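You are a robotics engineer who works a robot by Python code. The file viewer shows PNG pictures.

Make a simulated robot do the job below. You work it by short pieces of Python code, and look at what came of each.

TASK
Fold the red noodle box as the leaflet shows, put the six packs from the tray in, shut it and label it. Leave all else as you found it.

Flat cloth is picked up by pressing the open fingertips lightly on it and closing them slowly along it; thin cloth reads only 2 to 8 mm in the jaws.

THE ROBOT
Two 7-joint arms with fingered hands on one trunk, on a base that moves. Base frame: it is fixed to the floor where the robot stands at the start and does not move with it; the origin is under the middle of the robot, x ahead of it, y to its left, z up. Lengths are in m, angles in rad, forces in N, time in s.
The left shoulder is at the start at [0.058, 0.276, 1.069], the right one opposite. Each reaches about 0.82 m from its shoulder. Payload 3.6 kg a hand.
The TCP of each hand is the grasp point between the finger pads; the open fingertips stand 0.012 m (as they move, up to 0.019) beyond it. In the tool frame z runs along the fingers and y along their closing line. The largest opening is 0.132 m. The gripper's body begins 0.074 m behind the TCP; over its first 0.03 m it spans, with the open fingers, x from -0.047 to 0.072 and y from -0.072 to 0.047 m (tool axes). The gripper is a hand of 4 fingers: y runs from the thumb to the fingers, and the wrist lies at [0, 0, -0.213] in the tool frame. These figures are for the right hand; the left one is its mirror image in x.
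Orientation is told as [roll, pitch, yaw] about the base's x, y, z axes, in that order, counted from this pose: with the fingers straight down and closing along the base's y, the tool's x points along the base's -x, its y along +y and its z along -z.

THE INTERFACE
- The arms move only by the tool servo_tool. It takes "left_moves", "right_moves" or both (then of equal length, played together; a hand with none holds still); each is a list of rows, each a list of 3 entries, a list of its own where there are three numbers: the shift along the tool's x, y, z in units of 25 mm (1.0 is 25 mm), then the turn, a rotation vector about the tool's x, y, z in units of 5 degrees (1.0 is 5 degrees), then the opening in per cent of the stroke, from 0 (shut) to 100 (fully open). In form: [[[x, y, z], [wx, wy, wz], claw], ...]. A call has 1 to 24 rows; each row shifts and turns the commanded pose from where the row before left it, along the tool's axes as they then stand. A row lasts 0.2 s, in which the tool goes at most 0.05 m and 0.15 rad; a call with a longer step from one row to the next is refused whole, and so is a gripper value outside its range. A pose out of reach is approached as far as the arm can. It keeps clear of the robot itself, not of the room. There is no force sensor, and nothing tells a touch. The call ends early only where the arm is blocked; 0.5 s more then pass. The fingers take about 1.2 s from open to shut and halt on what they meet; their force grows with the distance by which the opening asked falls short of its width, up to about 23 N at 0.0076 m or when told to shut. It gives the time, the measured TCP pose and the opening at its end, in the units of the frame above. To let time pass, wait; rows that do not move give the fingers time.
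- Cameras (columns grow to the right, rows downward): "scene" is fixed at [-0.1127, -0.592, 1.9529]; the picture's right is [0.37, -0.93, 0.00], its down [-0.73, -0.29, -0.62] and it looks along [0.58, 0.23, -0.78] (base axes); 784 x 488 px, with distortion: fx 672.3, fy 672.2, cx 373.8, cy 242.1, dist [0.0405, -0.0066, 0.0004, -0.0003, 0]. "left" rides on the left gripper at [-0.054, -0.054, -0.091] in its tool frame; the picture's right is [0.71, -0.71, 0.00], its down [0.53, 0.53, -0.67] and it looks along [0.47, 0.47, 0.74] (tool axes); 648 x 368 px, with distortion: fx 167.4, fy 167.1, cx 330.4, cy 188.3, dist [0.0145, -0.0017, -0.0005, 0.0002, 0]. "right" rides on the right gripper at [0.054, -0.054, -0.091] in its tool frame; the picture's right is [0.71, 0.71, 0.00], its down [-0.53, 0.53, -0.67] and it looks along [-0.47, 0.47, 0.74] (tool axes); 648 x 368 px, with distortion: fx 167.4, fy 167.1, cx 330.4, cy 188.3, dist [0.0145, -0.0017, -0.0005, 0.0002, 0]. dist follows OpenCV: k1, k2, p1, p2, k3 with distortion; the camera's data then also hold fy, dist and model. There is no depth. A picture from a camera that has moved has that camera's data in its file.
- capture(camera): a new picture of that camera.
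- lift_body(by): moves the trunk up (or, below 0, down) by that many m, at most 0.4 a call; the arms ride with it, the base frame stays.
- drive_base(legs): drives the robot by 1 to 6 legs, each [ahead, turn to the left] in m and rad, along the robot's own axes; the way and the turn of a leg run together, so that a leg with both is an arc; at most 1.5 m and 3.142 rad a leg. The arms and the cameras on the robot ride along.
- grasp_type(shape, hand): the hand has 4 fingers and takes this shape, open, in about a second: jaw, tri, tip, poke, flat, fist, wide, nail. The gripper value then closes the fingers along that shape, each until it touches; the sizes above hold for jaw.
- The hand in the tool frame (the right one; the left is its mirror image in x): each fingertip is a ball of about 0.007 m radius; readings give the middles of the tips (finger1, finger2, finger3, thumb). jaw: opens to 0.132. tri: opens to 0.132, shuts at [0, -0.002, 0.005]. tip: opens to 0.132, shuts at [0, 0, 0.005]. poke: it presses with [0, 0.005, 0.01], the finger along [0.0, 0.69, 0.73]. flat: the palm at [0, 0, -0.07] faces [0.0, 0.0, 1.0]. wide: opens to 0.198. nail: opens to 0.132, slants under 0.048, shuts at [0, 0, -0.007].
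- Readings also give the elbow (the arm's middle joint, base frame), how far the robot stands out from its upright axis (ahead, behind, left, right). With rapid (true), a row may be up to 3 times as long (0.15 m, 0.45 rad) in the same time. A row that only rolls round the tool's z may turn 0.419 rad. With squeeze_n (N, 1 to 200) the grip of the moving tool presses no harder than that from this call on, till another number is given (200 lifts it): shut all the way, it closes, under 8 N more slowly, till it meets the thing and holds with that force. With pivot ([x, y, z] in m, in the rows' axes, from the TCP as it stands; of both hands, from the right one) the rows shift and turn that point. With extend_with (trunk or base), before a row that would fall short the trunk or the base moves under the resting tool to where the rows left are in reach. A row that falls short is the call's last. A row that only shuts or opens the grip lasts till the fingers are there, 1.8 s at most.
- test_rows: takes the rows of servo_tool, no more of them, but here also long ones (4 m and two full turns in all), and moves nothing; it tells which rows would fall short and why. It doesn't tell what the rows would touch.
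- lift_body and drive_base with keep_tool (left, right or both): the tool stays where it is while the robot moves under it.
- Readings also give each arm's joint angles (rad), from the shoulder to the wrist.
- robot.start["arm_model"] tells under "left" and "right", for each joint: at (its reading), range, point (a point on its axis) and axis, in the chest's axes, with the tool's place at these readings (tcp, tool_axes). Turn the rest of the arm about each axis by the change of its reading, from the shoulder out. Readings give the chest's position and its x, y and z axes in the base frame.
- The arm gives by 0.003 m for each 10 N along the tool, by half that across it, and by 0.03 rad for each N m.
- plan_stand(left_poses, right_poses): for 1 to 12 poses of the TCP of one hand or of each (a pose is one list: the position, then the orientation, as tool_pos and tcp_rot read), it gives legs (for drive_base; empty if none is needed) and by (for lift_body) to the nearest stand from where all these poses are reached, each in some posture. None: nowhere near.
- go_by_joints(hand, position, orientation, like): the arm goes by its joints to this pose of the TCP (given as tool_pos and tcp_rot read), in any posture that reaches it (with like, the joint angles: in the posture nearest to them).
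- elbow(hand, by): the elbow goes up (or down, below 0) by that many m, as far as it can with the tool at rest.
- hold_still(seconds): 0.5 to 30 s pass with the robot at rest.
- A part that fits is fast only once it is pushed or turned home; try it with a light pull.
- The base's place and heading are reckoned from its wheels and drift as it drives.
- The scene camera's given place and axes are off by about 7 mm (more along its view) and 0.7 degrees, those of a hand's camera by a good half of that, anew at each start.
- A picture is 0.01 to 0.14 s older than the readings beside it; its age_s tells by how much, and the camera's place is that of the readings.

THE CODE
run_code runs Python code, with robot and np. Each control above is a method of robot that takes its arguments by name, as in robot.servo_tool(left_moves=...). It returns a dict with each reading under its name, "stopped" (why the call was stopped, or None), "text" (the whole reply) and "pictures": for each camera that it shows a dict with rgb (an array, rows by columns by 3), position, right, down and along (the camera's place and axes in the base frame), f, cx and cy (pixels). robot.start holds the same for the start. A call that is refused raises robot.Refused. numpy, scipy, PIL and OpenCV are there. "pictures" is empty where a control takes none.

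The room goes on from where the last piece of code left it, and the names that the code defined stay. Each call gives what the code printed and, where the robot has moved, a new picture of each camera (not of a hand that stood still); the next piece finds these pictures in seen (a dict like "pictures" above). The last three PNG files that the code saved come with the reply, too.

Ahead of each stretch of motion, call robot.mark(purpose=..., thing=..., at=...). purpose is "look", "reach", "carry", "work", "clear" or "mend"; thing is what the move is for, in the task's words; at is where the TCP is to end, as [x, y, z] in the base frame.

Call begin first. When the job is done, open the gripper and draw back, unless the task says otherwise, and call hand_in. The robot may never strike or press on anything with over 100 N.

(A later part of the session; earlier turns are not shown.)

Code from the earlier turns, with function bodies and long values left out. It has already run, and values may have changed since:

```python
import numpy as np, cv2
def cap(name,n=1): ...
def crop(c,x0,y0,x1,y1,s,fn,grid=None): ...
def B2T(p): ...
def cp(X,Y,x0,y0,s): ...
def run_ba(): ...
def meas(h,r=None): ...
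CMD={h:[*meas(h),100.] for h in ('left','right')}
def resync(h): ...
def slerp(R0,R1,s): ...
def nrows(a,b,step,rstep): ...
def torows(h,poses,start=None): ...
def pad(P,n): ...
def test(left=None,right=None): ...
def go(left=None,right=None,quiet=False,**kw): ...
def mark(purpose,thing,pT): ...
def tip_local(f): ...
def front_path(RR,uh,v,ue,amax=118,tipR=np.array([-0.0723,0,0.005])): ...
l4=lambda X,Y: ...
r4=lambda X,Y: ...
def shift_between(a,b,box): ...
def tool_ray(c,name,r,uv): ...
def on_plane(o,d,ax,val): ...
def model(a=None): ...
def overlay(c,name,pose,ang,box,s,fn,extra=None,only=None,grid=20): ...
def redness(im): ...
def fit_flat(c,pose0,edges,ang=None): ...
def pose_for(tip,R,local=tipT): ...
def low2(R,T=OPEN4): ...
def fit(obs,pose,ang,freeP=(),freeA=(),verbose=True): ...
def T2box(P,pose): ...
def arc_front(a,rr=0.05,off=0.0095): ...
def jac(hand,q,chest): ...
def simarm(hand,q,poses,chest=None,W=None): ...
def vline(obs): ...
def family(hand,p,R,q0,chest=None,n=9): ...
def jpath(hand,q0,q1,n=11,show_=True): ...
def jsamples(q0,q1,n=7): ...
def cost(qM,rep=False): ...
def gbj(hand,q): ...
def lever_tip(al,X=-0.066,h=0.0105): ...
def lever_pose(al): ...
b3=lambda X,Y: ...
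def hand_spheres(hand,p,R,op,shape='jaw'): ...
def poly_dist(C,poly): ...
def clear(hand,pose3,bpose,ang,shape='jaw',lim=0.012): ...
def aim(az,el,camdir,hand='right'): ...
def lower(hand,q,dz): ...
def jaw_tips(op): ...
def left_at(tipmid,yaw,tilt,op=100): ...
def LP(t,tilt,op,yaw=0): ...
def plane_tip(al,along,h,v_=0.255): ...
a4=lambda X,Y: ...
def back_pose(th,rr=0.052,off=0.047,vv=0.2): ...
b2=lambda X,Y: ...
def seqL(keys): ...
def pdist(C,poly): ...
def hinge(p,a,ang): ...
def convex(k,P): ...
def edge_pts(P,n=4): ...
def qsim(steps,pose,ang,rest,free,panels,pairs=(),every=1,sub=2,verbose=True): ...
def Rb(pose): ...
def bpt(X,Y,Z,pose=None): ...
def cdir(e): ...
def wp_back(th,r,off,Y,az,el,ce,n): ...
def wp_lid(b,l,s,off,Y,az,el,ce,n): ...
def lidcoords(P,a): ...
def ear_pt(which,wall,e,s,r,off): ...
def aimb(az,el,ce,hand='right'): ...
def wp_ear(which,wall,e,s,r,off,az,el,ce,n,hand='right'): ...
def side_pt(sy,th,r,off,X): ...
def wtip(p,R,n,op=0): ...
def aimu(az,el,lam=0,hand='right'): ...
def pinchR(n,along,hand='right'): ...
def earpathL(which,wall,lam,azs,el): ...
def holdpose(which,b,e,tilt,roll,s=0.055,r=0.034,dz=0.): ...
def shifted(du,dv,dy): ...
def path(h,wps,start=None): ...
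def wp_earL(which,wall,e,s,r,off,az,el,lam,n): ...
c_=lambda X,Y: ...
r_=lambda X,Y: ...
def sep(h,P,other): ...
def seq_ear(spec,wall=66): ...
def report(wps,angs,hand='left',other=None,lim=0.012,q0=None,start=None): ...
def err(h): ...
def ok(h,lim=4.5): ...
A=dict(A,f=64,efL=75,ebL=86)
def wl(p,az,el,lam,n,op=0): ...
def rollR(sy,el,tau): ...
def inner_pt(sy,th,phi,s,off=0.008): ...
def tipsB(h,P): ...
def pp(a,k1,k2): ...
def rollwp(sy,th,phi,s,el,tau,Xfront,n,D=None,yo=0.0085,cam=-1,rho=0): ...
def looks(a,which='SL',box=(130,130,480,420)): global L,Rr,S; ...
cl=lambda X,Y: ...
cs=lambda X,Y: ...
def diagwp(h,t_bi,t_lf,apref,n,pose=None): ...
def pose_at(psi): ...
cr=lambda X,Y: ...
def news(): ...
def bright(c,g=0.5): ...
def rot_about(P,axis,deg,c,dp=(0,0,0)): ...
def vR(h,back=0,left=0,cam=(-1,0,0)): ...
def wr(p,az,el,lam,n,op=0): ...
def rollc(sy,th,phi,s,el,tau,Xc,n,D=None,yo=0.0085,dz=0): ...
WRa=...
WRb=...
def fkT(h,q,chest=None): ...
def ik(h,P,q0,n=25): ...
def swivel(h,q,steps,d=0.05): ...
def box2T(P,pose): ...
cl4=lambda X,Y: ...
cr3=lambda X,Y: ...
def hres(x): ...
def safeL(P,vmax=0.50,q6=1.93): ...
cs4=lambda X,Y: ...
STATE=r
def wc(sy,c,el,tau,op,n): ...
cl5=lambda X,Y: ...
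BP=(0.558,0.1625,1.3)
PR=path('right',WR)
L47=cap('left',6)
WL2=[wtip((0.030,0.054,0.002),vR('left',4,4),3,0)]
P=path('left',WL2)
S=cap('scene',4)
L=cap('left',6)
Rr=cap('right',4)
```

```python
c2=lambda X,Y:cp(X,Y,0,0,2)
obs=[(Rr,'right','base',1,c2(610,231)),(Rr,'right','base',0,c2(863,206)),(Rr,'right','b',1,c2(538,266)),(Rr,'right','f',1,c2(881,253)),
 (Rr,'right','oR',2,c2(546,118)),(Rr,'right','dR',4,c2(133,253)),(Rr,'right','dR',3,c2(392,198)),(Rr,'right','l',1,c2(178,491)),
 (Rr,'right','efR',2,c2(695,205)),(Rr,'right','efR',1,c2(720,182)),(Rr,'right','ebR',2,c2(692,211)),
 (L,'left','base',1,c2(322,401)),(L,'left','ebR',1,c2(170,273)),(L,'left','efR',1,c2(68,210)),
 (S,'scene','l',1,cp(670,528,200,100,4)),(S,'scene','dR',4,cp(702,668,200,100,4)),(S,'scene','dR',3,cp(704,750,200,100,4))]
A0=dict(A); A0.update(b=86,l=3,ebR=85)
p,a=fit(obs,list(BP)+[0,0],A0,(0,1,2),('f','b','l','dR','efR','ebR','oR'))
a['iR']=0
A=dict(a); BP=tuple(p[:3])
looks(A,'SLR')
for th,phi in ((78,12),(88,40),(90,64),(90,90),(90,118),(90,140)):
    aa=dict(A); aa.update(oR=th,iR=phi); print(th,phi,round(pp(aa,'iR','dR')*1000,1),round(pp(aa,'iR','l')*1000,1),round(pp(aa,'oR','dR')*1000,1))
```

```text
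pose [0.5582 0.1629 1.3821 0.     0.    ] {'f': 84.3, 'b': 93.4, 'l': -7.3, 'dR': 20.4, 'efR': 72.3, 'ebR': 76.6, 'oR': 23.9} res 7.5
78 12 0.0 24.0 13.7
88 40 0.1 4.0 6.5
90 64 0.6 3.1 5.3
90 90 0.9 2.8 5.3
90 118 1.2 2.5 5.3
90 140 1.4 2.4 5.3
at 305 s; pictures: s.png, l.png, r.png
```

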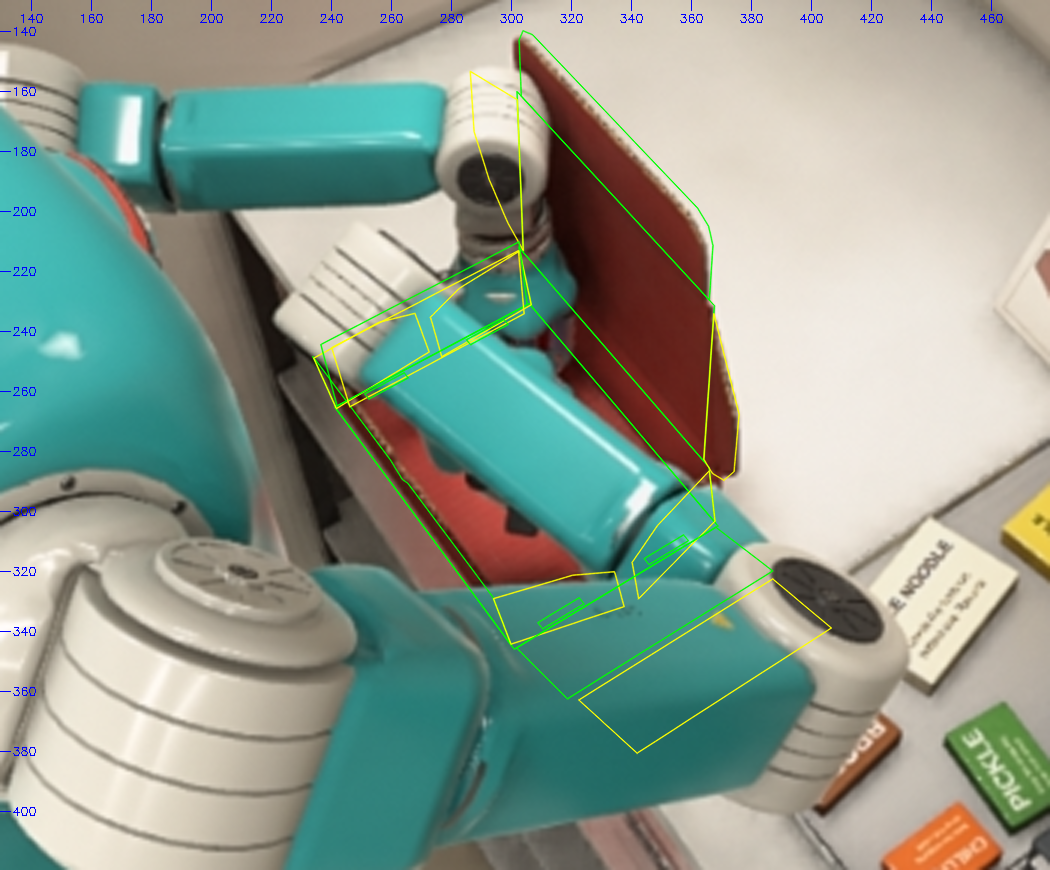

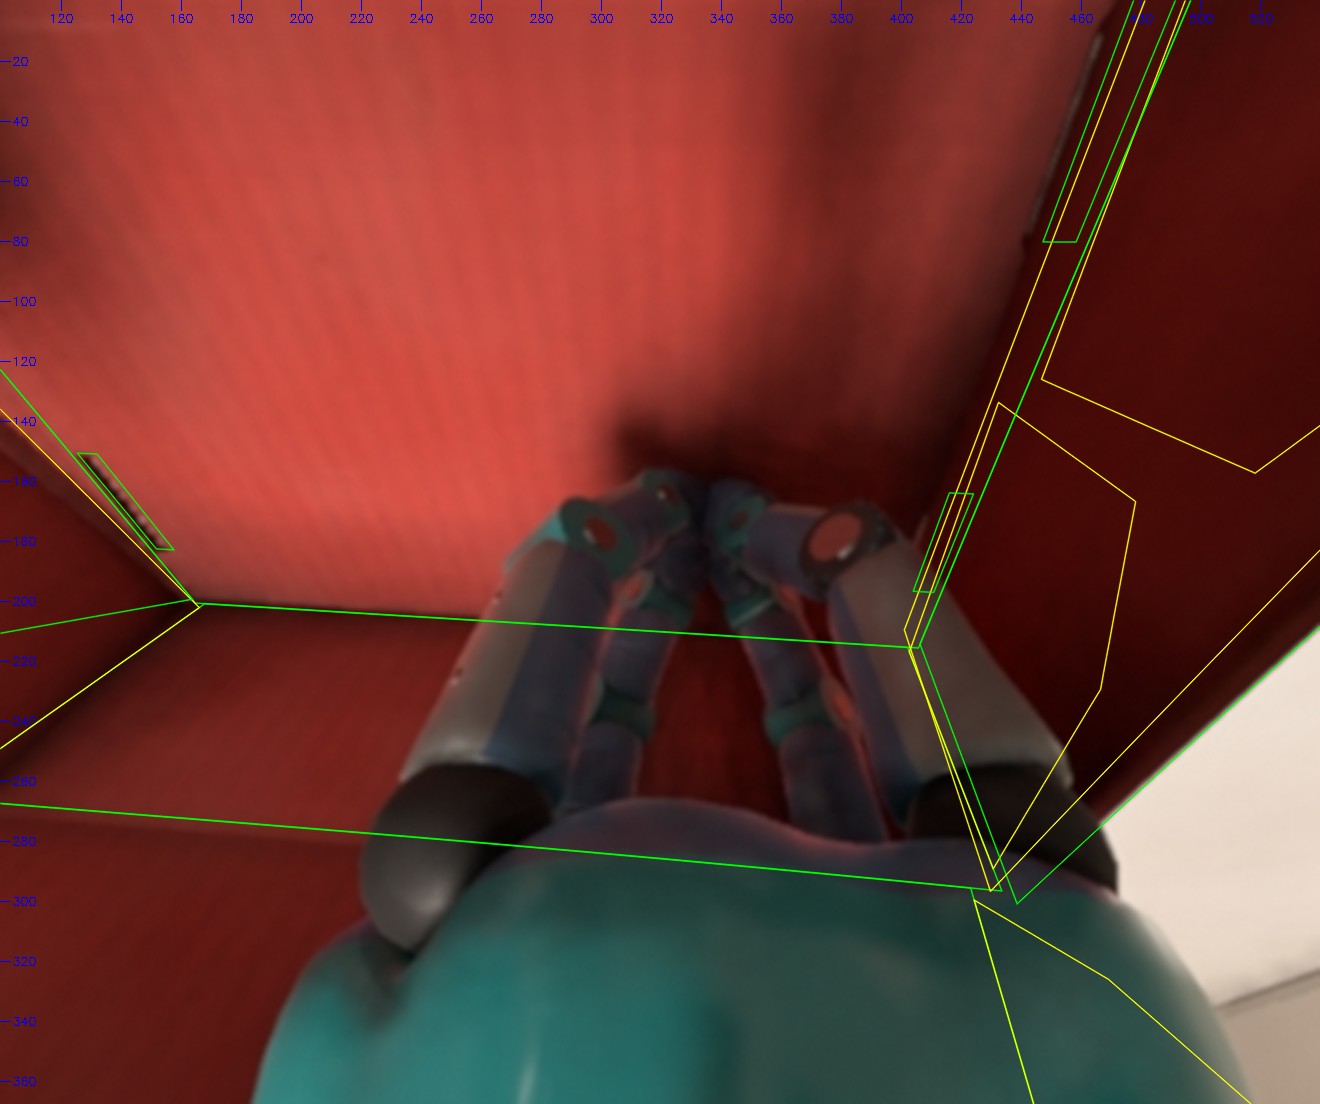

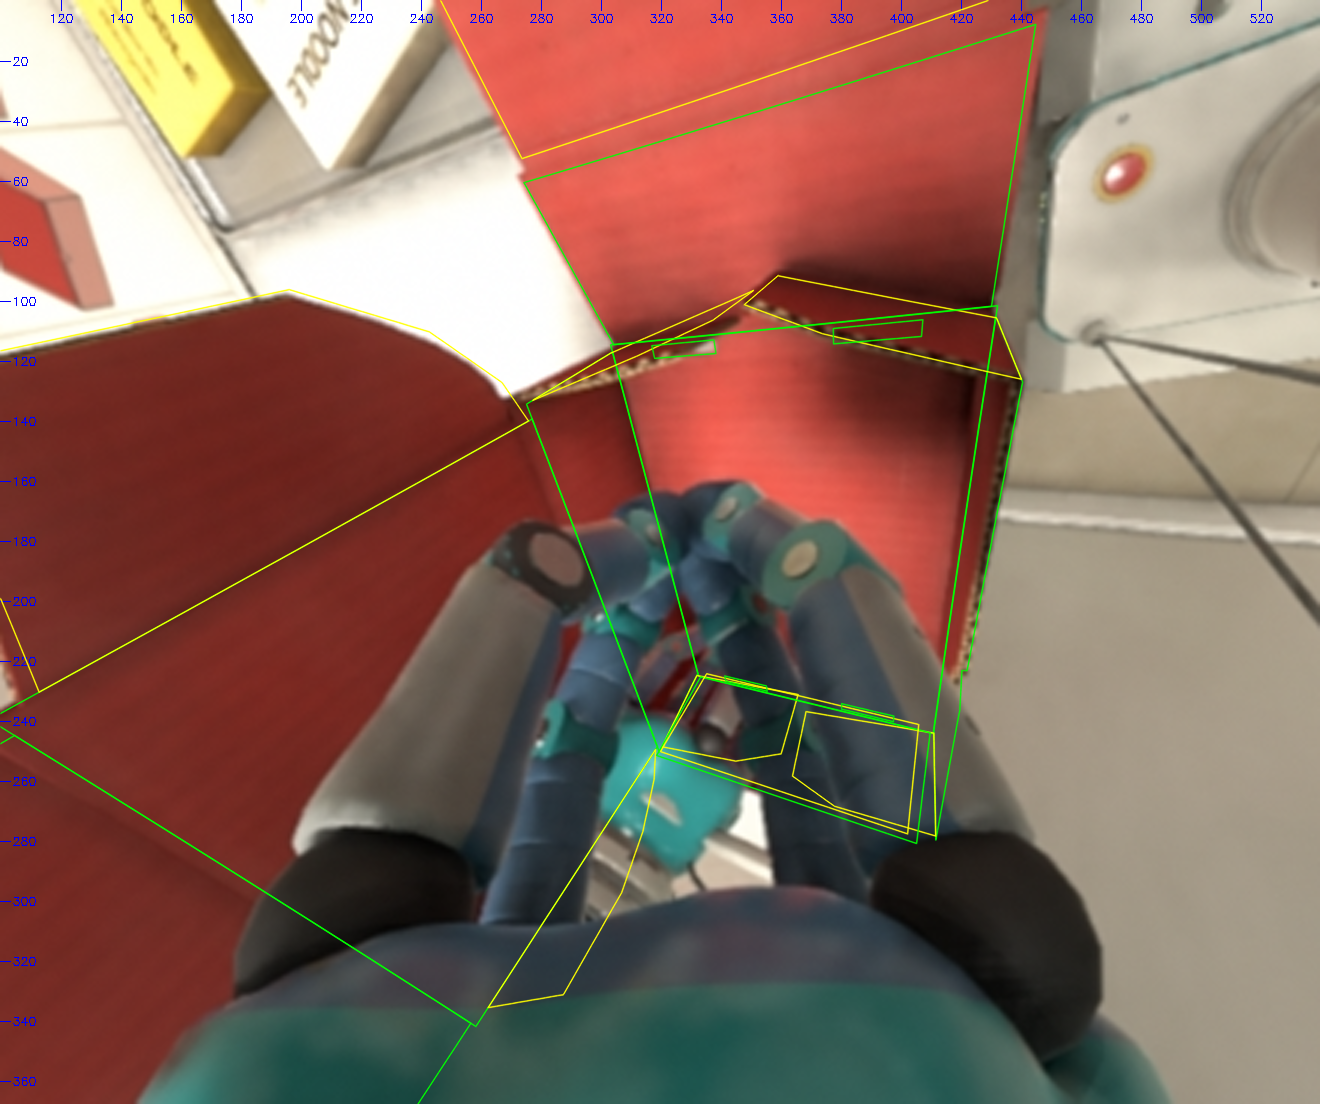

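```python
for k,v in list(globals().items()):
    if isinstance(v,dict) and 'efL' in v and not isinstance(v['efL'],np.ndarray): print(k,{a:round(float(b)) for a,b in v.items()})
A.update(b=89.5,l=-2.5,ebR=82)
M=model(A); print(M['efR'].round(4)); print(M['ebR'].round(4)); print(pp(A,'efR','oR'),pp(A,'ebR','oR'))
print(WRa); print([ (T2box(w[0]+w[1][:,2]*0.005,BP).round(3),w[1][:,2].round(2),w[2],w[3]) for w in WRb])
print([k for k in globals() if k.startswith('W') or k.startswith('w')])
```

```text
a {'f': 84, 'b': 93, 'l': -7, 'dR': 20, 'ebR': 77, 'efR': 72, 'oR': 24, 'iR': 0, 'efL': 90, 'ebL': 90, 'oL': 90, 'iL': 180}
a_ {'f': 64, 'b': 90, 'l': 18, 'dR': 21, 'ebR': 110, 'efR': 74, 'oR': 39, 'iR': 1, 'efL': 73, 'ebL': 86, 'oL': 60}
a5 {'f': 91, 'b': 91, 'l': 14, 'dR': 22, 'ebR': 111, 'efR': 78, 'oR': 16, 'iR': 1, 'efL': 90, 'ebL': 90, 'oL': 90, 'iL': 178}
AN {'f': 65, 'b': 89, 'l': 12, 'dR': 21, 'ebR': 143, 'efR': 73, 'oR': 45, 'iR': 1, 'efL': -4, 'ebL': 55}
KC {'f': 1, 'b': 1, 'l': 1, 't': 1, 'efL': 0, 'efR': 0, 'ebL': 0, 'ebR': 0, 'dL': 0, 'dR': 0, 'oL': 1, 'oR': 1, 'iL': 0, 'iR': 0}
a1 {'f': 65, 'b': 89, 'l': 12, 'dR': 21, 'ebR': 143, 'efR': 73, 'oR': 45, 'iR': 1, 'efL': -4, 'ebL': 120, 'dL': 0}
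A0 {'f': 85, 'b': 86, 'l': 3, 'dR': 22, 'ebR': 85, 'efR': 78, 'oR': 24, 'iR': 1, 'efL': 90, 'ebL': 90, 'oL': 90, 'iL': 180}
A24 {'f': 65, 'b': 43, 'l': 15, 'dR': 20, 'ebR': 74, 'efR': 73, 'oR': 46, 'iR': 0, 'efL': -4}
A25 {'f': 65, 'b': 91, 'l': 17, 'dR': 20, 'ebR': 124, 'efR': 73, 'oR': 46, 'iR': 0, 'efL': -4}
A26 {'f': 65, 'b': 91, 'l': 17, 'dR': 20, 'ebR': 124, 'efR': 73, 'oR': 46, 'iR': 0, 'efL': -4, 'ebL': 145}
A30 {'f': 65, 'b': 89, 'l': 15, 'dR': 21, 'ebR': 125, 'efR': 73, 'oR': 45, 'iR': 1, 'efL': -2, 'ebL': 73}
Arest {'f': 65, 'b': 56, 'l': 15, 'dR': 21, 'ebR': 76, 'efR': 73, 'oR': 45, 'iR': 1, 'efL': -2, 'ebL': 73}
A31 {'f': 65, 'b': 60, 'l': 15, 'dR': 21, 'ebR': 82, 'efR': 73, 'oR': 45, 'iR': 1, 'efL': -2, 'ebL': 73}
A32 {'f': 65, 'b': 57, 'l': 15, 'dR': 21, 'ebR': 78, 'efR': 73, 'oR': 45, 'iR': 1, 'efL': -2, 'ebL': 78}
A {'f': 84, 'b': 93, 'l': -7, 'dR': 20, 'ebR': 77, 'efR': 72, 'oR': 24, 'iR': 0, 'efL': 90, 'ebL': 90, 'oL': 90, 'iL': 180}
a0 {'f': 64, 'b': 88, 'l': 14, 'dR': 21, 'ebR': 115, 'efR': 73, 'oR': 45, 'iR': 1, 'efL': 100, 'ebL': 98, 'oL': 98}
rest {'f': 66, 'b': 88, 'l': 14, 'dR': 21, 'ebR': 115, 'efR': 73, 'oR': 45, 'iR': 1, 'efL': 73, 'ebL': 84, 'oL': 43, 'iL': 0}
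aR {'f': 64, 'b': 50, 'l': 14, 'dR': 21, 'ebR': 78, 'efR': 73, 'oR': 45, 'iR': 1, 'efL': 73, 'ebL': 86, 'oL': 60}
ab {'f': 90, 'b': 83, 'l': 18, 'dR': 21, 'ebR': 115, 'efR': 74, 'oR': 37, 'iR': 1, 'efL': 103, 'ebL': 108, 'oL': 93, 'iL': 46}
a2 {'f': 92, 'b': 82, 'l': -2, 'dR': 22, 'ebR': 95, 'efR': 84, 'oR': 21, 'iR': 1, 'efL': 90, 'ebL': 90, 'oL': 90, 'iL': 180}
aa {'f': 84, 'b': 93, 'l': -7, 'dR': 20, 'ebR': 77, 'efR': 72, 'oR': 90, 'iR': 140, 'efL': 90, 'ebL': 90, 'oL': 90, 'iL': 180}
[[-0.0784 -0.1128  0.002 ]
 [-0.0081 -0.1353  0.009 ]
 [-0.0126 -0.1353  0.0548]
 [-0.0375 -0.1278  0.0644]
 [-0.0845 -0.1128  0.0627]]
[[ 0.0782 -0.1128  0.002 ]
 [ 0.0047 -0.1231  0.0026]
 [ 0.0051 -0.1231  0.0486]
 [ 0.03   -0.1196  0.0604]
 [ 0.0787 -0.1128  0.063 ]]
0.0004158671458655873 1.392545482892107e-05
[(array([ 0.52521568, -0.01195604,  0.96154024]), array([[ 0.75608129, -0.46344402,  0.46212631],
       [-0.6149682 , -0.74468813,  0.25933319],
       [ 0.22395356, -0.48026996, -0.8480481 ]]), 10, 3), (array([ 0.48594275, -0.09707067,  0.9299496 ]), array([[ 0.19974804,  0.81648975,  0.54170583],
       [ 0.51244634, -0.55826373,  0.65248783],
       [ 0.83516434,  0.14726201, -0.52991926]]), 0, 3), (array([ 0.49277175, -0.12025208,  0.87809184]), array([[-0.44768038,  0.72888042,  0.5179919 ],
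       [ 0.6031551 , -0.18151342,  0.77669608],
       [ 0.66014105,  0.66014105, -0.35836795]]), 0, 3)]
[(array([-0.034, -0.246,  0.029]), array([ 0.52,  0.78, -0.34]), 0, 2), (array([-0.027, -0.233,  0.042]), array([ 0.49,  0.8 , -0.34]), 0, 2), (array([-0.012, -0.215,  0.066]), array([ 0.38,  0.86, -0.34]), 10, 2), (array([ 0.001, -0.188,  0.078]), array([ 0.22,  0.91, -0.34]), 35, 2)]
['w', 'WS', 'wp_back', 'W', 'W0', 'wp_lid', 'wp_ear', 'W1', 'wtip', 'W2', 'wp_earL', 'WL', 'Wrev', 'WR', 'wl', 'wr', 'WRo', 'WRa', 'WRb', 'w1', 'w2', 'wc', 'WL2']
at 305 s; pictures: none, as the robot has not moved
```

```python
Rn=CMD['right'][1]; print(Rb(BP).T@Rn, 'cam',Rb(BP).T@Rn@np.array([1,-1,0])/2**.5)
print(T2box(meas('right')[0]-meas('right')[1][:,2]*0.213,BP), B2T(STATE['right_elbow']))
def earwp(R):
    W=[wtip((-0.030,-0.150,0.095),R,2),wtip((-0.033,-0.156,0.048),R,2),wtip((-0.033,-0.125,0.045),R,2),wtip((-0.033,-0.100,0.045),R,2),wtip((-0.033,-0.084,0.045),R,2)]
    an=[dict(A),dict(A),dict(A,efR=93),dict(A,efR=122),dict(A,efR=138)]
    return W,an
for R in (Rn,):
    W,an=earwp(R); P,sa=report(W,an,'right')
```

```text
[[-0.77470369 -0.48030209  0.41127132]
 [-0.56452879  0.81836061 -0.10767155]
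 [-0.28485338 -0.31558804 -0.90513134]] cam [-0.20817336 -0.97785047  0.02173269]
[-0.11003987 -0.07583701  0.3204806 ] [ 0.50855931 -0.19672129  1.1491    ]
1 tip [-0.03  -0.15   0.095] q [ 0.74  0.48 -1.4   2.06  0.39 -1.8  -0.41] elb [ 0.493 -0.251  1.145] {} 0.138
3 tip [-0.033 -0.156  0.048] q [ 0.69  0.47 -1.47  1.95  0.31 -1.68 -0.4 ] elb [ 0.479 -0.256  1.132] {'f': 'f2 10', 'efR': 'f2 -5'} 0.14
5 tip [-0.033 -0.125  0.045] q [ 0.7   0.38 -1.46  1.86  0.31 -1.69 -0.4 ] elb [ 0.48  -0.225  1.126] {'f': 'f2 8', 'efR': 'f2 -8'} 0.112
7 tip [-0.033 -0.1    0.045] q [ 0.72  0.3  -1.45  1.79  0.32 -1.7  -0.41] elb [ 0.479 -0.2    1.123] {'f': 'f1 -1', 'efR': 'f2 -6'} 0.088
9 tip [-0.033 -0.084  0.045] q [ 0.73  0.25 -1.45  1.74  0.33 -1.7  -0.41] elb [ 0.478 -0.185  1.122] {'f': 'f1 -3', 'efR': 'f1 -9'} 0.072
at 305 s; pictures: none, as the robot has not moved
```

```python
for back,left,cam in ((-12,-8,(0,-1,0)),(-8,-15,(0,-1,0)),(-12,-20,(0,-1,0)),(-15,-10,(-0.3,-1,0))):
    R=vR('right',back,left,cam); print('==',back,left,cam)
    W=[wtip((-0.027,-0.150,0.100),R,2),wtip((-0.027,-0.160,0.052),R,2),wtip((-0.027,-0.125,0.048),R,2),wtip((-0.027,-0.100,0.048),R,2),wtip((-0.027,-0.084,0.048),R,2)]
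    an=[dict(A),dict(A),dict(A,efR=97),dict(A,efR=122),dict(A,efR=135)]
    P,sa=report(W,an,'right')
```

```text
== -12 -8 (0, -1, 0)
2 tip [-0.027 -0.15   0.1  ] q [ 0.72  0.67 -1.27  2.11  0.65 -1.46 -0.73] elb [ 0.493 -0.307  1.17 ] {} 0.14
4 tip [-0.027 -0.16   0.052] q [ 0.66  0.67 -1.32  2.01  0.57 -1.34 -0.76] elb [ 0.477 -0.313  1.155] {'efR': 'f3 9'} 0.146
6 tip [-0.027 -0.125  0.048] q [ 0.68  0.56 -1.33  1.93  0.56 -1.37 -0.75] elb [ 0.483 -0.28   1.144] {'efR': 'f2 -7'} 0.112
8 tip [-0.027 -0.1    0.048] q [ 0.7   0.48 -1.33  1.87  0.56 -1.39 -0.74] elb [ 0.486 -0.256  1.139] {'efR': 'f2 -10'} 0.088
10 tip [-0.027 -0.084  0.048] q [ 0.72  0.43 -1.33  1.83  0.56 -1.4  -0.73] elb [ 0.488 -0.24   1.136] {'efR': 'f2 -10'} 0.073
== -8 -15 (0, -1, 0)
3 tip [-0.027 -0.15   0.1  ] q [ 0.68  0.75 -1.22  2.11  0.74 -1.29 -0.81] elb [ 0.483 -0.332  1.175] {} 0.145
5 tip [-0.027 -0.16   0.052] q [ 0.61  0.74 -1.26  2.    0.67 -1.17 -0.87] elb [ 0.467 -0.335  1.16 ] {'efR': 'f3 11'} 0.15
7 tip [-0.027 -0.125  0.048] q [ 0.64  0.63 -1.28  1.93  0.65 -1.21 -0.84] elb [ 0.475 -0.303  1.147] {'efR': 'f2 -3'} 0.116
9 tip [-0.027 -0.1    0.048] q [ 0.66  0.55 -1.28  1.88  0.65 -1.23 -0.82] elb [ 0.479 -0.28   1.14 ] {'efR': 'f2 -8'} 0.092
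11 tip [-0.027 -0.084  0.048] q [ 0.68  0.5  -1.28  1.85  0.64 -1.25 -0.81] elb [ 0.482 -0.264  1.137] {'efR': 'f2 -8'} 0.077
== -12 -20 (0, -1, 0)
3 tip [-0.027 -0.15   0.1  ] q [ 0.66  0.81 -1.26  2.16  0.64 -1.17 -0.78] elb [ 0.476 -0.348  1.18 ] {} 0.149
5 tip [-0.027 -0.16   0.052] q [ 0.59  0.79 -1.3   2.04  0.57 -1.05 -0.83] elb [ 0.46  -0.351  1.164] {} 0.154
7 tip [-0.027 -0.125  0.048] q [ 0.62  0.68 -1.31  1.97  0.55 -1.09 -0.8 ] elb [ 0.468 -0.319  1.149] {'efR': 'f2 -2'} 0.12
9 tip [-0.027 -0.1    0.048] q [ 0.64  0.6  -1.31  1.93  0.54 -1.13 -0.79] elb [ 0.473 -0.296  1.141] {'efR': 'f2 -8'} 0.096
11 tip [-0.027 -0.084  0.048] q [ 0.65  0.55 -1.31  1.9   0.54 -1.14 -0.78] elb [ 0.475 -0.281  1.137] {'efR': 'f2 -8'} 0.081
== -15 -10 (-0.3, -1, 0)
2 tip [-0.027 -0.15   0.1  ] q [ 0.63  0.67 -1.21  2.14  0.54 -1.47 -0.49] elb [ 0.473 -0.315  1.152] {} 0.149
4 tip [-0.027 -0.16   0.052] q [ 0.57  0.67 -1.26  2.03  0.46 -1.34 -0.52] elb [ 0.456 -0.322  1.139] {'efR': 'f2 7'} 0.155
6 tip [-0.027 -0.125  0.048] q [ 0.59  0.56 -1.27  1.96  0.45 -1.37 -0.51] elb [ 0.462 -0.288  1.128] {'efR': 'f2 -8'} 0.121
8 tip [-0.027 -0.1    0.048] q [ 0.61  0.48 -1.28  1.9   0.45 -1.39 -0.5 ] elb [ 0.466 -0.264  1.122] {'f': 'f1 11', 'efR': 'f2 -10'} 0.096
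10 tip [-0.027 -0.084  0.048] q [ 0.63  0.43 -1.28  1.86  0.45 -1.4  -0.49] elb [ 0.468 -0.248  1.12 ] {'f': 'f1 8', 'efR': 'f2 -7'} 0.081
at 305 s; pictures: none, as the robot has not moved
```

```python
def need(hand,P,key,a0,lo=60,hi=160):
    C,rad,nm=hand_spheres(hand,*P)
    best=None
    for e in np.arange(hi,lo,-1.):
        a=dict(a0); a[key]=e
        d=(poly_dist(C,box2T(model(a)[key],BP))-rad-0.0015)
        if d.min()<0: return e,nm[d.argmin()]
    return None
Re=vR('right',-6,-10,(0,-1,0))
WE=[wtip((-0.004,-0.150,0.100),Re,2,35),wtip((-0.002,-0.168,0.060),Re,2,50),wtip((-0.001,-0.160,0.046),Re,1,50),wtip((0,-0.135,0.042),Re,2,50),wtip((0,-0.118,0.042),Re,2,50),wtip((0,-0.110,0.042),Re,2,50)]
an=[dict(A)]*6
P,sa=report(WE,an,'right')
for w in WE: print(tipsB('right',w).round(3).tolist(),need('right',w[:3],'efR',A),need('right',w[:3],'ebR',A))
```

```text
3 tip [-0.004 -0.15   0.1  ] q [ 0.73  0.69 -1.18  2.    0.83 -1.38 -0.87] elb [ 0.496 -0.311  1.176] {} 0.131
5 tip [-0.002 -0.168  0.06 ] q [ 0.67  0.71 -1.21  1.93  0.78 -1.28 -0.93] elb [ 0.481 -0.323  1.166] {'efR': 'f2 1', 'iR': 'f1 7'} 0.142
6 tip [-0.001 -0.16   0.046] q [ 0.66  0.67 -1.23  1.87  0.76 -1.25 -0.94] elb [ 0.48  -0.313  1.158] {'efR': 'f2 -7', 'ebR': 'f3 3', 'oR': 'f1 6', 'iR': 'f1 -3', 'packs': 'f4 9'} 0.133
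8 tip [-0.    -0.135  0.042] q [ 0.68  0.59 -1.24  1.81  0.75 -1.27 -0.92] elb [ 0.485 -0.289  1.151] {'efR': 'f2 11', 'ebR': 'f3 4', 'oR': 'f1 4'} 0.108
10 tip [-0.    -0.118  0.042] q [ 0.7   0.54 -1.24  1.78  0.74 -1.28 -0.91] elb [ 0.488 -0.274  1.147] {'efR': 'f1 7', 'oR': 'f1 11'} 0.091
12 tip [-0.    -0.11   0.042] q [ 0.7   0.52 -1.25  1.76  0.74 -1.29 -0.9 ] elb [ 0.49  -0.266  1.146] {'efR': 'f1 -1', 'ebR': 'f4 9'} 0.083
[[-0.025, -0.171, 0.094], [-0.026, -0.129, 0.101], [0.017, -0.129, 0.106], [0.018, -0.171, 0.099]] None None
[[-0.03, -0.196, 0.052], [-0.031, -0.14, 0.062], [0.026, -0.14, 0.068], [0.027, -0.196, 0.058]] (np.float64(71.0), 'f2') None
[[-0.029, -0.188, 0.038], [-0.03, -0.132, 0.048], [0.027, -0.132, 0.054], [0.028, -0.188, 0.044]] (np.float64(81.0), 'f2') (np.float64(78.0), 'f3')
[[-0.028, -0.163, 0.034], [-0.029, -0.107, 0.044], [0.028, -0.107, 0.05], [0.029, -0.163, 0.04]] (np.float64(110.0), 'f2') (np.float64(107.0), 'f3')
[[-0.028, -0.146, 0.034], [-0.029, -0.09, 0.044], [0.028, -0.09, 0.05], [0.029, -0.146, 0.04]] (np.float64(127.0), 'f2') (np.float64(123.0), 'f3')
[[-0.028, -0.138, 0.034], [-0.029, -0.082, 0.044], [0.028, -0.082, 0.05], [0.029, -0.138, 0.04]] (np.float64(133.0), 'f2') (np.float64(130.0), 'f3')
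at 305 s; pictures: none, as the robot has not moved
```

```python
Re=vR('right',-6,-5,(0,-1,0))
WE=[wtip((-0.004,-0.152,0.100),Re,2,35),wtip((-0.002,-0.169,0.068),Re,2,50),wtip((-0.001,-0.163,0.053),Re,1,50),wtip((0,-0.135,0.047),Re,2,50),wtip((0,-0.116,0.044),Re,2,50),wtip((0,-0.106,0.044),Re,2,50)]
P,sa=report(WE,[dict(A)]*6,'right')
print(need('right',WE[-1][:3],'efR',A),need('right',WE[-1][:3],'ebR',A))
test(None,P)
mark('work','right ears of the box',WE[-1][0])
r=go(None,P)
Rr=cap('right'); L=cap('left'); S=cap('scene')
crop(bright(Rr,0.7),0,0,648,368,2,'r.png',20); crop(bright(L,0.6),0,0,648,368,2,'l.png',20)
```

```text
2 tip [-0.004 -0.152  0.1  ] q [ 0.76  0.64 -1.19  1.98  0.83 -1.48 -0.84] elb [ 0.502 -0.296  1.174] {} 0.129
4 tip [-0.002 -0.169  0.068] q [ 0.7   0.67 -1.22  1.93  0.78 -1.4  -0.89] elb [ 0.49  -0.308  1.167] {'efR': 'f2 4'} 0.139
5 tip [-0.001 -0.163  0.053] q [ 0.7   0.64 -1.24  1.87  0.76 -1.37 -0.9 ] elb [ 0.488 -0.3    1.16 ] {'efR': 'f2 -4', 'ebR': 'f3 6', 'iR': 'f1 5'} 0.132
7 tip [-0.    -0.135  0.047] q [ 0.72  0.55 -1.25  1.8   0.75 -1.38 -0.89] elb [ 0.493 -0.273  1.152] {'ebR': 'f3 4', 'oR': 'f1 10'} 0.104
9 tip [ 0.    -0.116  0.044] q [ 0.73  0.49 -1.26  1.75  0.74 -1.38 -0.88] elb [ 0.495 -0.255  1.148] {'efR': 'f1 5'} 0.085
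11 tip [-0.    -0.106  0.044] q [ 0.74  0.46 -1.26  1.72  0.74 -1.39 -0.87] elb [ 0.496 -0.245  1.146] {'efR': 'f1 -5', 'ebR': 'f4 6'} 0.076
(np.float64(137.0), 'f2') (np.float64(134.0), 'f3')
right 12 every row is in reach
right 
left p [0.5885 0.2163 0.8566] z [-0.06 -0.07 -1.  ] y [ 0.72 -0.69  0.01] open 0.0 elb [0.353 0.38  1.093] q [ 0.54  0.08 -0.64  1.23  0.48 -1.6  -0.2 ]
right p [0.5595 0.0559 0.8917] z [ 0.11  0.09 -0.99] y [-0.72  0.69 -0.02] open 0.0655 elb [ 0.497 -0.247  1.146] q [ 0.74  0.46 -1.26  1.74  0.72 -1.4  -0.86]
chest [0.193 0.081 1.348] t 308.3
right joints allow a turn about the tool's z of [3.491, -3.316]
 err right [-0.8 -0.6  0.4] [ 0.2 -0.5 -0.2]
at 308 s; pictures: scene, right, r.png, l.png
```

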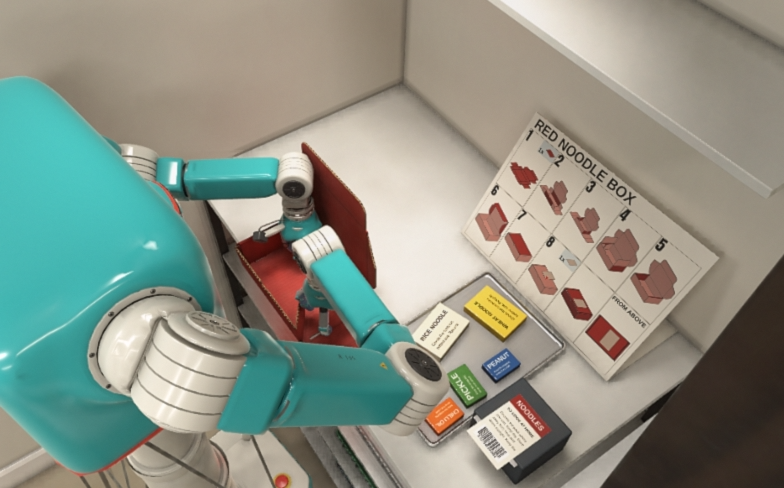

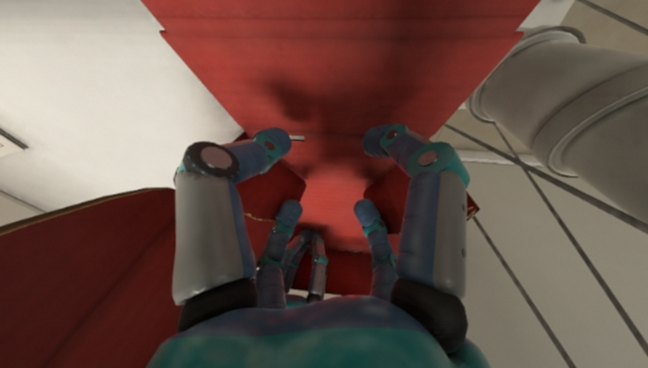

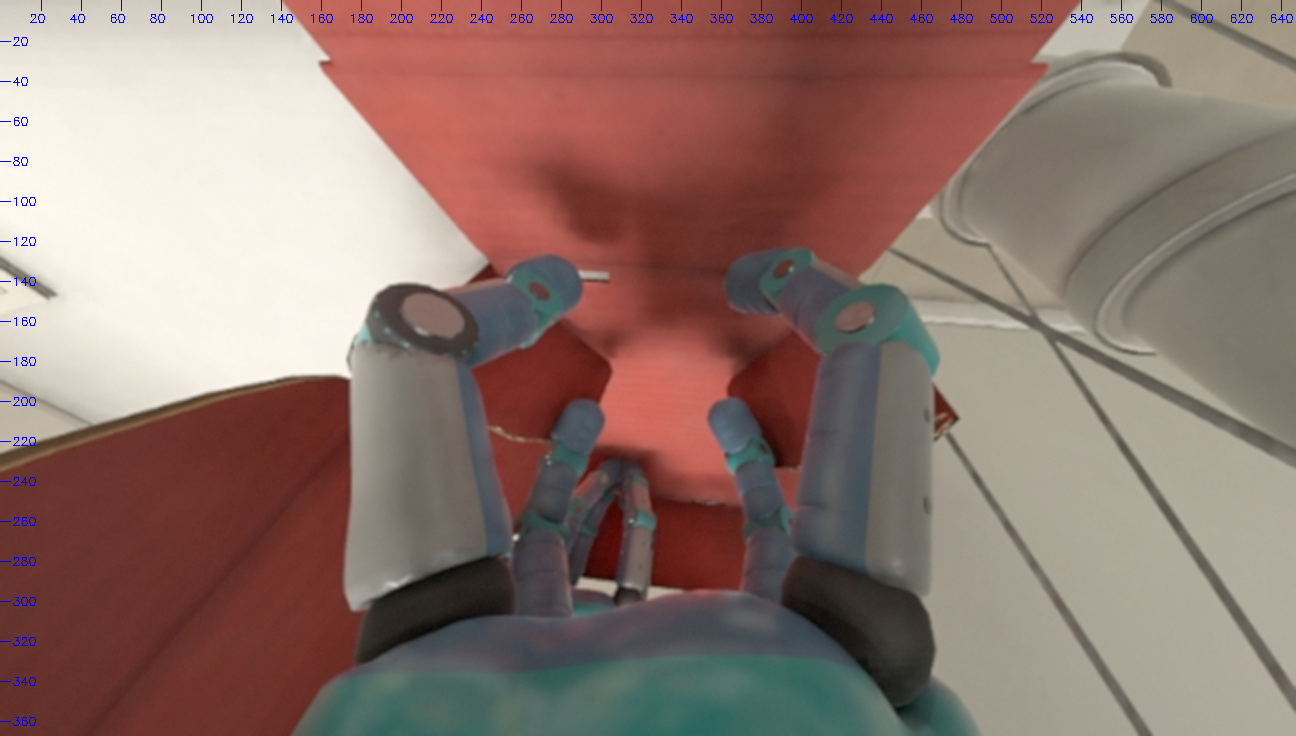

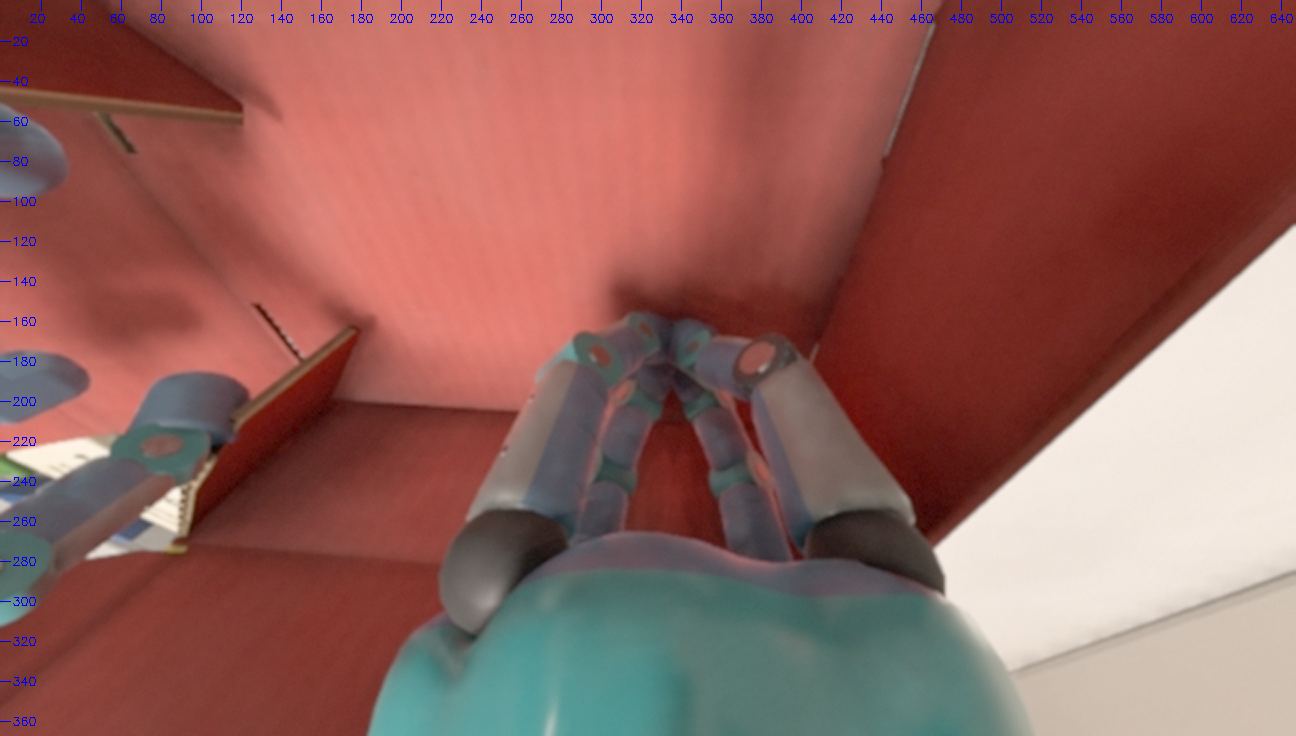

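```python
obs=[(Rr,'right','oR',2,c2(319,63)),(Rr,'right','oR',1,c2(1048,65)),(Rr,'right','ebR',1,c2(612,363)),(Rr,'right','efR',1,c2(729,383)),(Rr,'right','f',1,c2(958,416)),(Rr,'right','base',1,c2(491,266)),
 (L,'left','ebR',1,c2(357,329)),(L,'left','efR',1,c2(245,105)),(L,'left','base',1,c2(322,401))]
p,a=fit(obs,list(BP)+[0,0],dict(A,efR=135,ebR=135),(0,1,2),('f','efR','ebR','oR'))
r=robot.hold_still(seconds=25); STATE=r
Rr=cap('right'); crop(bright(Rr,0.7),0,0,648,368,2,'r.png',20)
```

```text
pose [0.5588 0.1598 1.1078 0.     0.    ] {'f': 83.4, 'efR': 143.3, 'ebR': 136.3, 'oR': 26.8} res 6.6
at 333 s; pictures: scene, r.png
```

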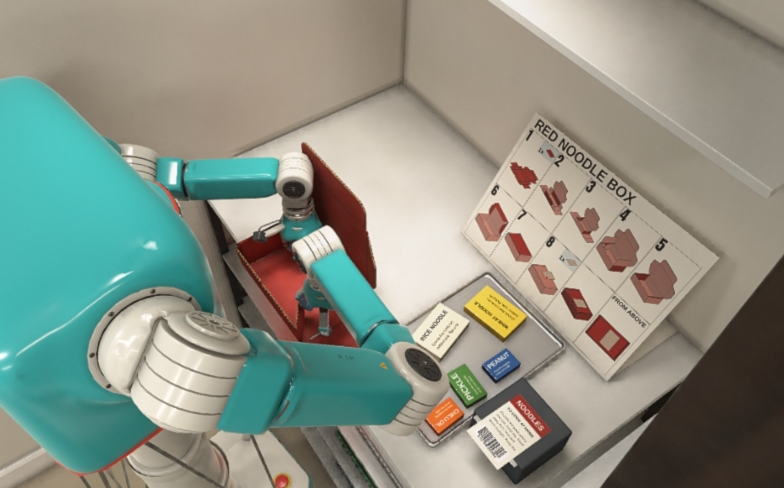

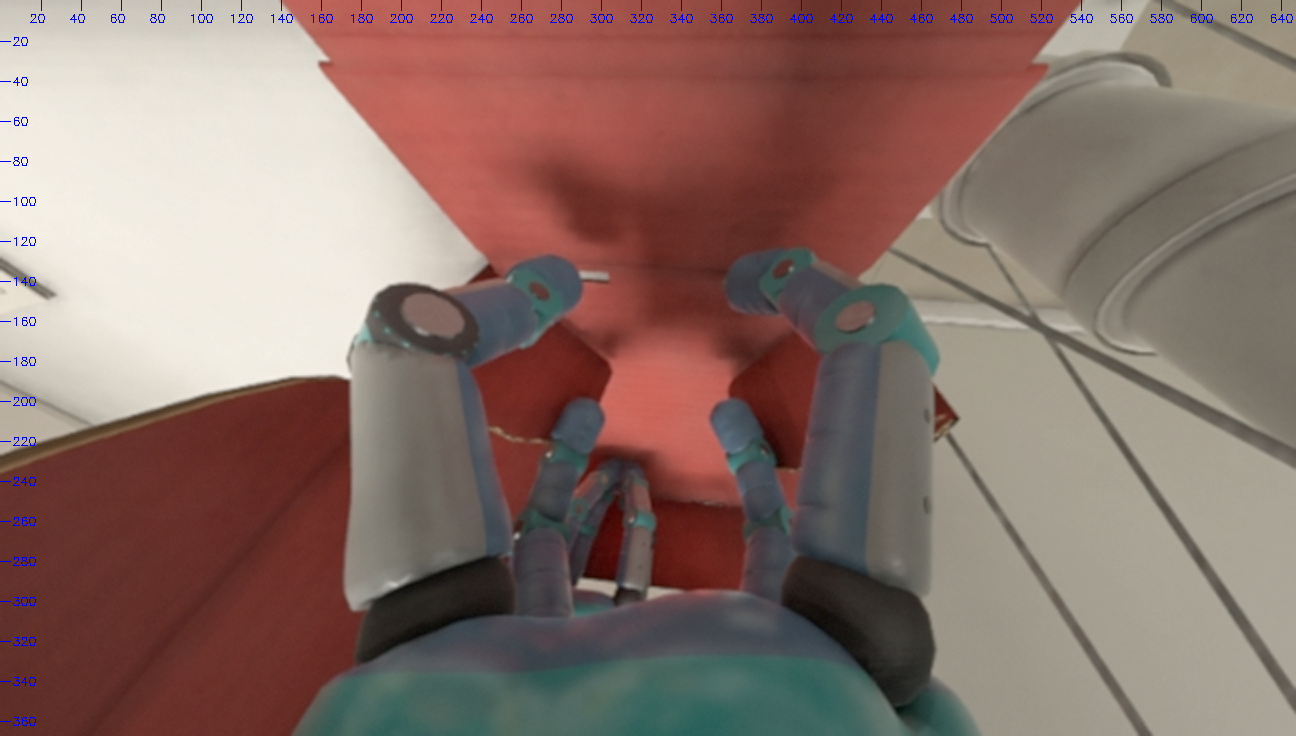

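```python
A.update(oR=25.5,f=84,efR=90,ebR=90)
qlike=np.array([-0.55,0.04,0.23,2.29,1.34,-1.28,-0.44])
tg=wr((-0.085,-0.250,0.118),55,19,-90,1)
qt,e=ik('right',tg,qlike); print(qt.round(2),e.round(3))
Wup=[wtip((0,-0.128,0.056),Re,2,50),wtip((-0.01,-0.155,0.10),Re,2,30),wtip((-0.03,-0.175,0.125),vR('right',-10,-15,(0,-1,0)),2,10)]
P,sa=report(Wup,[A]*3,'right')
q0=sa[-1][0]
for s in np.linspace(0,1,11):
    q=q0+(qt-q0)*s; p,R,e=fkT('right',q); print(round(s,1),T2box(p,BP).round(3),R[:,2].round(2),'elb',e.round(3),'wrist',(p-R[:,2]*0.213).round(3),clear('right',(p,R,10),BP,A,lim=0.03),sep('right',(p,R,10),CMD['left']))
print(B2T(STATE['chest position']),[ (k,STATE[k]) for k in STATE if 'stands' in k or 'out' in k])
```

```text
[-0.64 -0.05  0.18  2.1   1.36 -1.19 -0.73] [ 0.087 -0.198  1.081]
1 tip [-0.    -0.128  0.056] q [ 0.73  0.54 -1.24  1.81  0.76 -1.4  -0.88] elb [ 0.496 -0.268  1.154] {'efR': 'f2 4', 'ebR': 'f3 5'} 0.098
3 tip [-0.01  -0.155  0.1  ] q [ 0.74  0.65 -1.19  2.    0.81 -1.49 -0.84] elb [ 0.5   -0.299  1.173] {} 0.133
5 tip [-0.03  -0.175  0.125] q [ 0.63  0.83 -1.14  2.23  0.74 -1.34 -0.83] elb [ 0.471 -0.357  1.182] {} 0.172
0.0 [-0.031 -0.176  0.13 ] [ 0.16  0.26 -0.95] elb [ 0.471 -0.357  1.182] wrist [ 0.497 -0.069  1.175] {} 0.172
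0.1 [-0.054 -0.144  0.133] [ 0.06  0.38 -0.92] elb [ 0.445 -0.347  1.147] wrist [ 0.495 -0.063  1.172] {} 0.153
0.2 [-0.071 -0.117  0.141] [-0.02  0.5  -0.86] elb [ 0.414 -0.336  1.116] wrist [ 0.494 -0.063  1.167] {} 0.14
0.3 [-0.08  -0.099  0.152] [-0.07  0.62 -0.78] elb [ 0.378 -0.325  1.09 ] wrist [ 0.495 -0.07   1.161] {} 0.132
0.4 [-0.082 -0.09   0.162] [-0.08  0.72 -0.68] elb [ 0.338 -0.312  1.07 ] wrist [ 0.496 -0.083  1.151] {} 0.128
0.5 [-0.078 -0.091  0.17 ] [-0.05  0.81 -0.58] elb [ 0.295 -0.297  1.056] wrist [ 0.494 -0.103  1.136] {} 0.132
0.6 [-0.071 -0.104  0.173] [ 0.01  0.88 -0.48] elb [ 0.251 -0.281  1.048] wrist [ 0.487 -0.129  1.117] {} 0.139
0.7 [-0.064 -0.127  0.168] [ 0.11  0.91 -0.4 ] elb [ 0.207 -0.263  1.047] wrist [ 0.473 -0.16   1.096] {} 0.155
0.8 [-0.062 -0.161  0.157] [ 0.24  0.91 -0.34] elb [ 0.164 -0.244  1.052] wrist [ 0.448 -0.193  1.072] {} 0.186
0.9 [-0.069 -0.204  0.14 ] [ 0.38  0.87 -0.31] elb [ 0.124 -0.222  1.064] wrist [ 0.413 -0.228  1.05 ] {} 0.225
1.0 [-0.088 -0.254  0.12 ] [ 0.52  0.79 -0.33] elb [ 0.087 -0.198  1.081] wrist [ 0.365 -0.261  1.031] {} 0.274
[0.19267068 0.08089042 1.3478    ] [('stands out', [0.48, 0.252, 0.349, 0.429])]
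at 333 s; pictures: none, as the robot has not moved
```

```python
def rollplan(A0):
    W=[wr((-0.060,-0.215,0.125),62,55,-60,3,10),wr((-0.090,-0.262,0.085),55,34,-80,3,0),wr((-0.095,-0.268,0.036),52,26,-90,2,0),wr((-0.058,-0.238,0.031),55,24,-90,2,0),
       wr((-0.050,-0.226,0.044),57,22,-90,2,0),wr((-0.034,-0.208,0.066),65,20,-90,2,10),wr((-0.020,-0.182,0.078),76,20,-90,2,35)]
    an=[A0]*4+[dict(A0,oR=33),dict(A0,oR=48),dict(A0,oR=64)]
    return W,an
W,an=rollplan(A)
for th,phi,s,el,tau,Xc,D in ((78,12,0.04,22,12,-0.018,None),(88,40,0.04,30,12,-0.018,None),(90,64,0.04,45,12,-0.018,None),(90,90,0.04,60,10,-0.018,None),(90,118,0.04,75,8,-0.018,None),(90,140,0.04,88,8,-0.018,None)):
    W.append(rollc(-1,th,phi,s,el,tau,Xc,2,D)); an.append(dict(A,oR=th,iR=phi))
P,sa=report(Wup[:2]+W,[A]*2+an,'right')
print([round(w[2]) for w in W])
for k in ('WL','WL2','WR','WRo','W1','W2','w1','w2'):
    v=globals()[k]
    try:
        print(k,[(T2box(w[0]+w[1][:,2]*0.005,BP).round(3).tolist(),(Rb(BP).T@w[1][:,2]).round(2).tolist(),round(w[2]),w[3]) for w in v])
    except Exception as e: print(k,e)
```

```text
1 tip [-0.    -0.128  0.056] q [ 0.73  0.54 -1.24  1.81  0.76 -1.4  -0.88] elb [ 0.496 -0.268  1.154] {'efR': 'f2 4', 'ebR': 'f3 5'} 0.098
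3 tip [-0.01  -0.155  0.1  ] q [ 0.74  0.65 -1.19  2.    0.81 -1.49 -0.84] elb [ 0.5   -0.299  1.173] {} 0.133
22 tip [-0.06  -0.215  0.125] q [-0.2   0.57 -0.4   2.35  0.64 -1.3   1.01] elb [ 0.242 -0.359  1.082] {} 0.226
26 tip [-0.09  -0.262  0.085] q [-0.49  0.86 -0.48  2.17  0.95 -0.36  0.37] elb [ 0.175 -0.431  1.157] {} 0.287
28 tip [-0.095 -0.268  0.036] q [-0.23  1.02 -0.97  1.91  1.1   0.24  0.15] elb [ 0.248 -0.452  1.168] {} 0.293
30 tip [-0.058 -0.238  0.031] q [-0.05  0.97 -1.07  1.82  1.07  0.24  0.25] elb [ 0.292 -0.435  1.151] {'iR': 'f1 -3'} 0.254
32 tip [-0.05  -0.226  0.044] q [ 0.01  0.98 -1.11  1.83  1.05  0.26  0.29] elb [ 0.309 -0.435  1.154] {'iR': 'f1 -7'} 0.241
34 tip [-0.034 -0.208  0.066] q [ 0.26  1.04 -1.32  1.82  0.94  0.32  0.5 ] elb [ 0.369 -0.432  1.178] {'iR': 'f1 -4'} 0.218
36 tip [-0.02  -0.182  0.078] q [ 0.58  1.03 -1.6   1.76  0.79  0.39  0.76] elb [ 0.438 -0.409  1.205] {'iR': 'f1 -3'} 0.186
38 tip [-0.018 -0.128  0.129] q [ 0.54  1.   -1.38  1.95  0.87  0.08  0.6 ] elb [ 0.435 -0.405  1.197] {'iR': 'f3 -8'} 0.141
40 tip [-0.018 -0.116  0.09 ] q [ 0.45  0.89 -1.27  1.9   0.83 -0.14  0.54] elb [ 0.423 -0.388  1.164] {'efR': 'f4 3', 'oR': 'f4 -2', 'iR': 'f1 -0'} 0.116
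42 tip [-0.018 -0.107  0.081] q [ 0.39  0.78 -1.1   1.98  0.67 -0.63  0.61] elb [ 0.413 -0.365  1.136] {'efR': 'f4 3', 'oR': 'f4 -0', 'iR': 'f1 -1'} 0.096
44 tip [-0.018 -0.101  0.07 ] q [ 0.51  0.67 -1.14  1.97  0.63 -0.99  0.68] elb [ 0.444 -0.327  1.132] {'efR': 'f4 3', 'ebR': 'f3 10', 'oR': 'f4 -0', 'iR': 'f1 -1'} 0.084
46 tip [-0.018 -0.099  0.056] q [ 0.63  0.54 -1.21  1.88  0.65 -1.28  0.73] elb [ 0.473 -0.278  1.134] {'efR': 'f4 3', 'ebR': 'f3 5', 'oR': 'f4 -0', 'iR': 'f1 -1'} 0.079
48 tip [-0.018 -0.101  0.047] q [ 0.72  0.41 -1.27  1.77  0.66 -1.49  0.76] elb [ 0.49  -0.234  1.137] {'efR': 'f4 3', 'ebR': 'f3 3', 'oR': 'f4 -0', 'iR': 'f1 -0'} 0.072
[10, 0, 0, 0, 0, 10, 35, -52, 46, 57, 55, 48, 39]
WL 'NoneType' object is not subscriptable
WL2 [([0.03, 0.054, 0.002], [-0.07, -0.07, -1.0], 0, 3)]
WR 'NoneType' object is not subscriptable
WRo [([0.045, -0.109, 0.038], [0.34, -0.05, -0.94], 26, 1), ([0.02, -0.106, 0.09], [0.34, -0.05, -0.94], 26, 2)]
W1 [([-0.068, 0.105, 0.052], [0.25, -0.81, -0.53], 0, 2), ([-0.097, 0.143, 0.046], [0.46, -0.77, -0.44], 0, 2), ([-0.145, 0.154, 0.018], [0.62, -0.71, -0.33], 0, 2), ([-0.138, 0.147, -0.045], [0.68, -0.7, -0.22], 0, 2), ([-0.093, 0.142, -0.052], [0.68, -0.7, -0.21], 0, 2)]
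W2 [([-0.088, 0.141, -0.01], [0.68, -0.7, -0.21], 0, 2), ([-0.081, 0.144, 0.018], [0.59, -0.78, -0.21], 0, 2), ([-0.067, 0.136, 0.036], [0.44, -0.86, -0.24], 0, 2), ([-0.053, 0.12, 0.048], [0.34, -0.89, -0.31], 0, 2), ([-0.042, 0.104, 0.05], [0.3, -0.88, -0.37], 0, 2)]
w1 invalid index to scalar variable.
w2 invalid index to scalar variable.
at 333 s; pictures: none, as the robot has not moved
```

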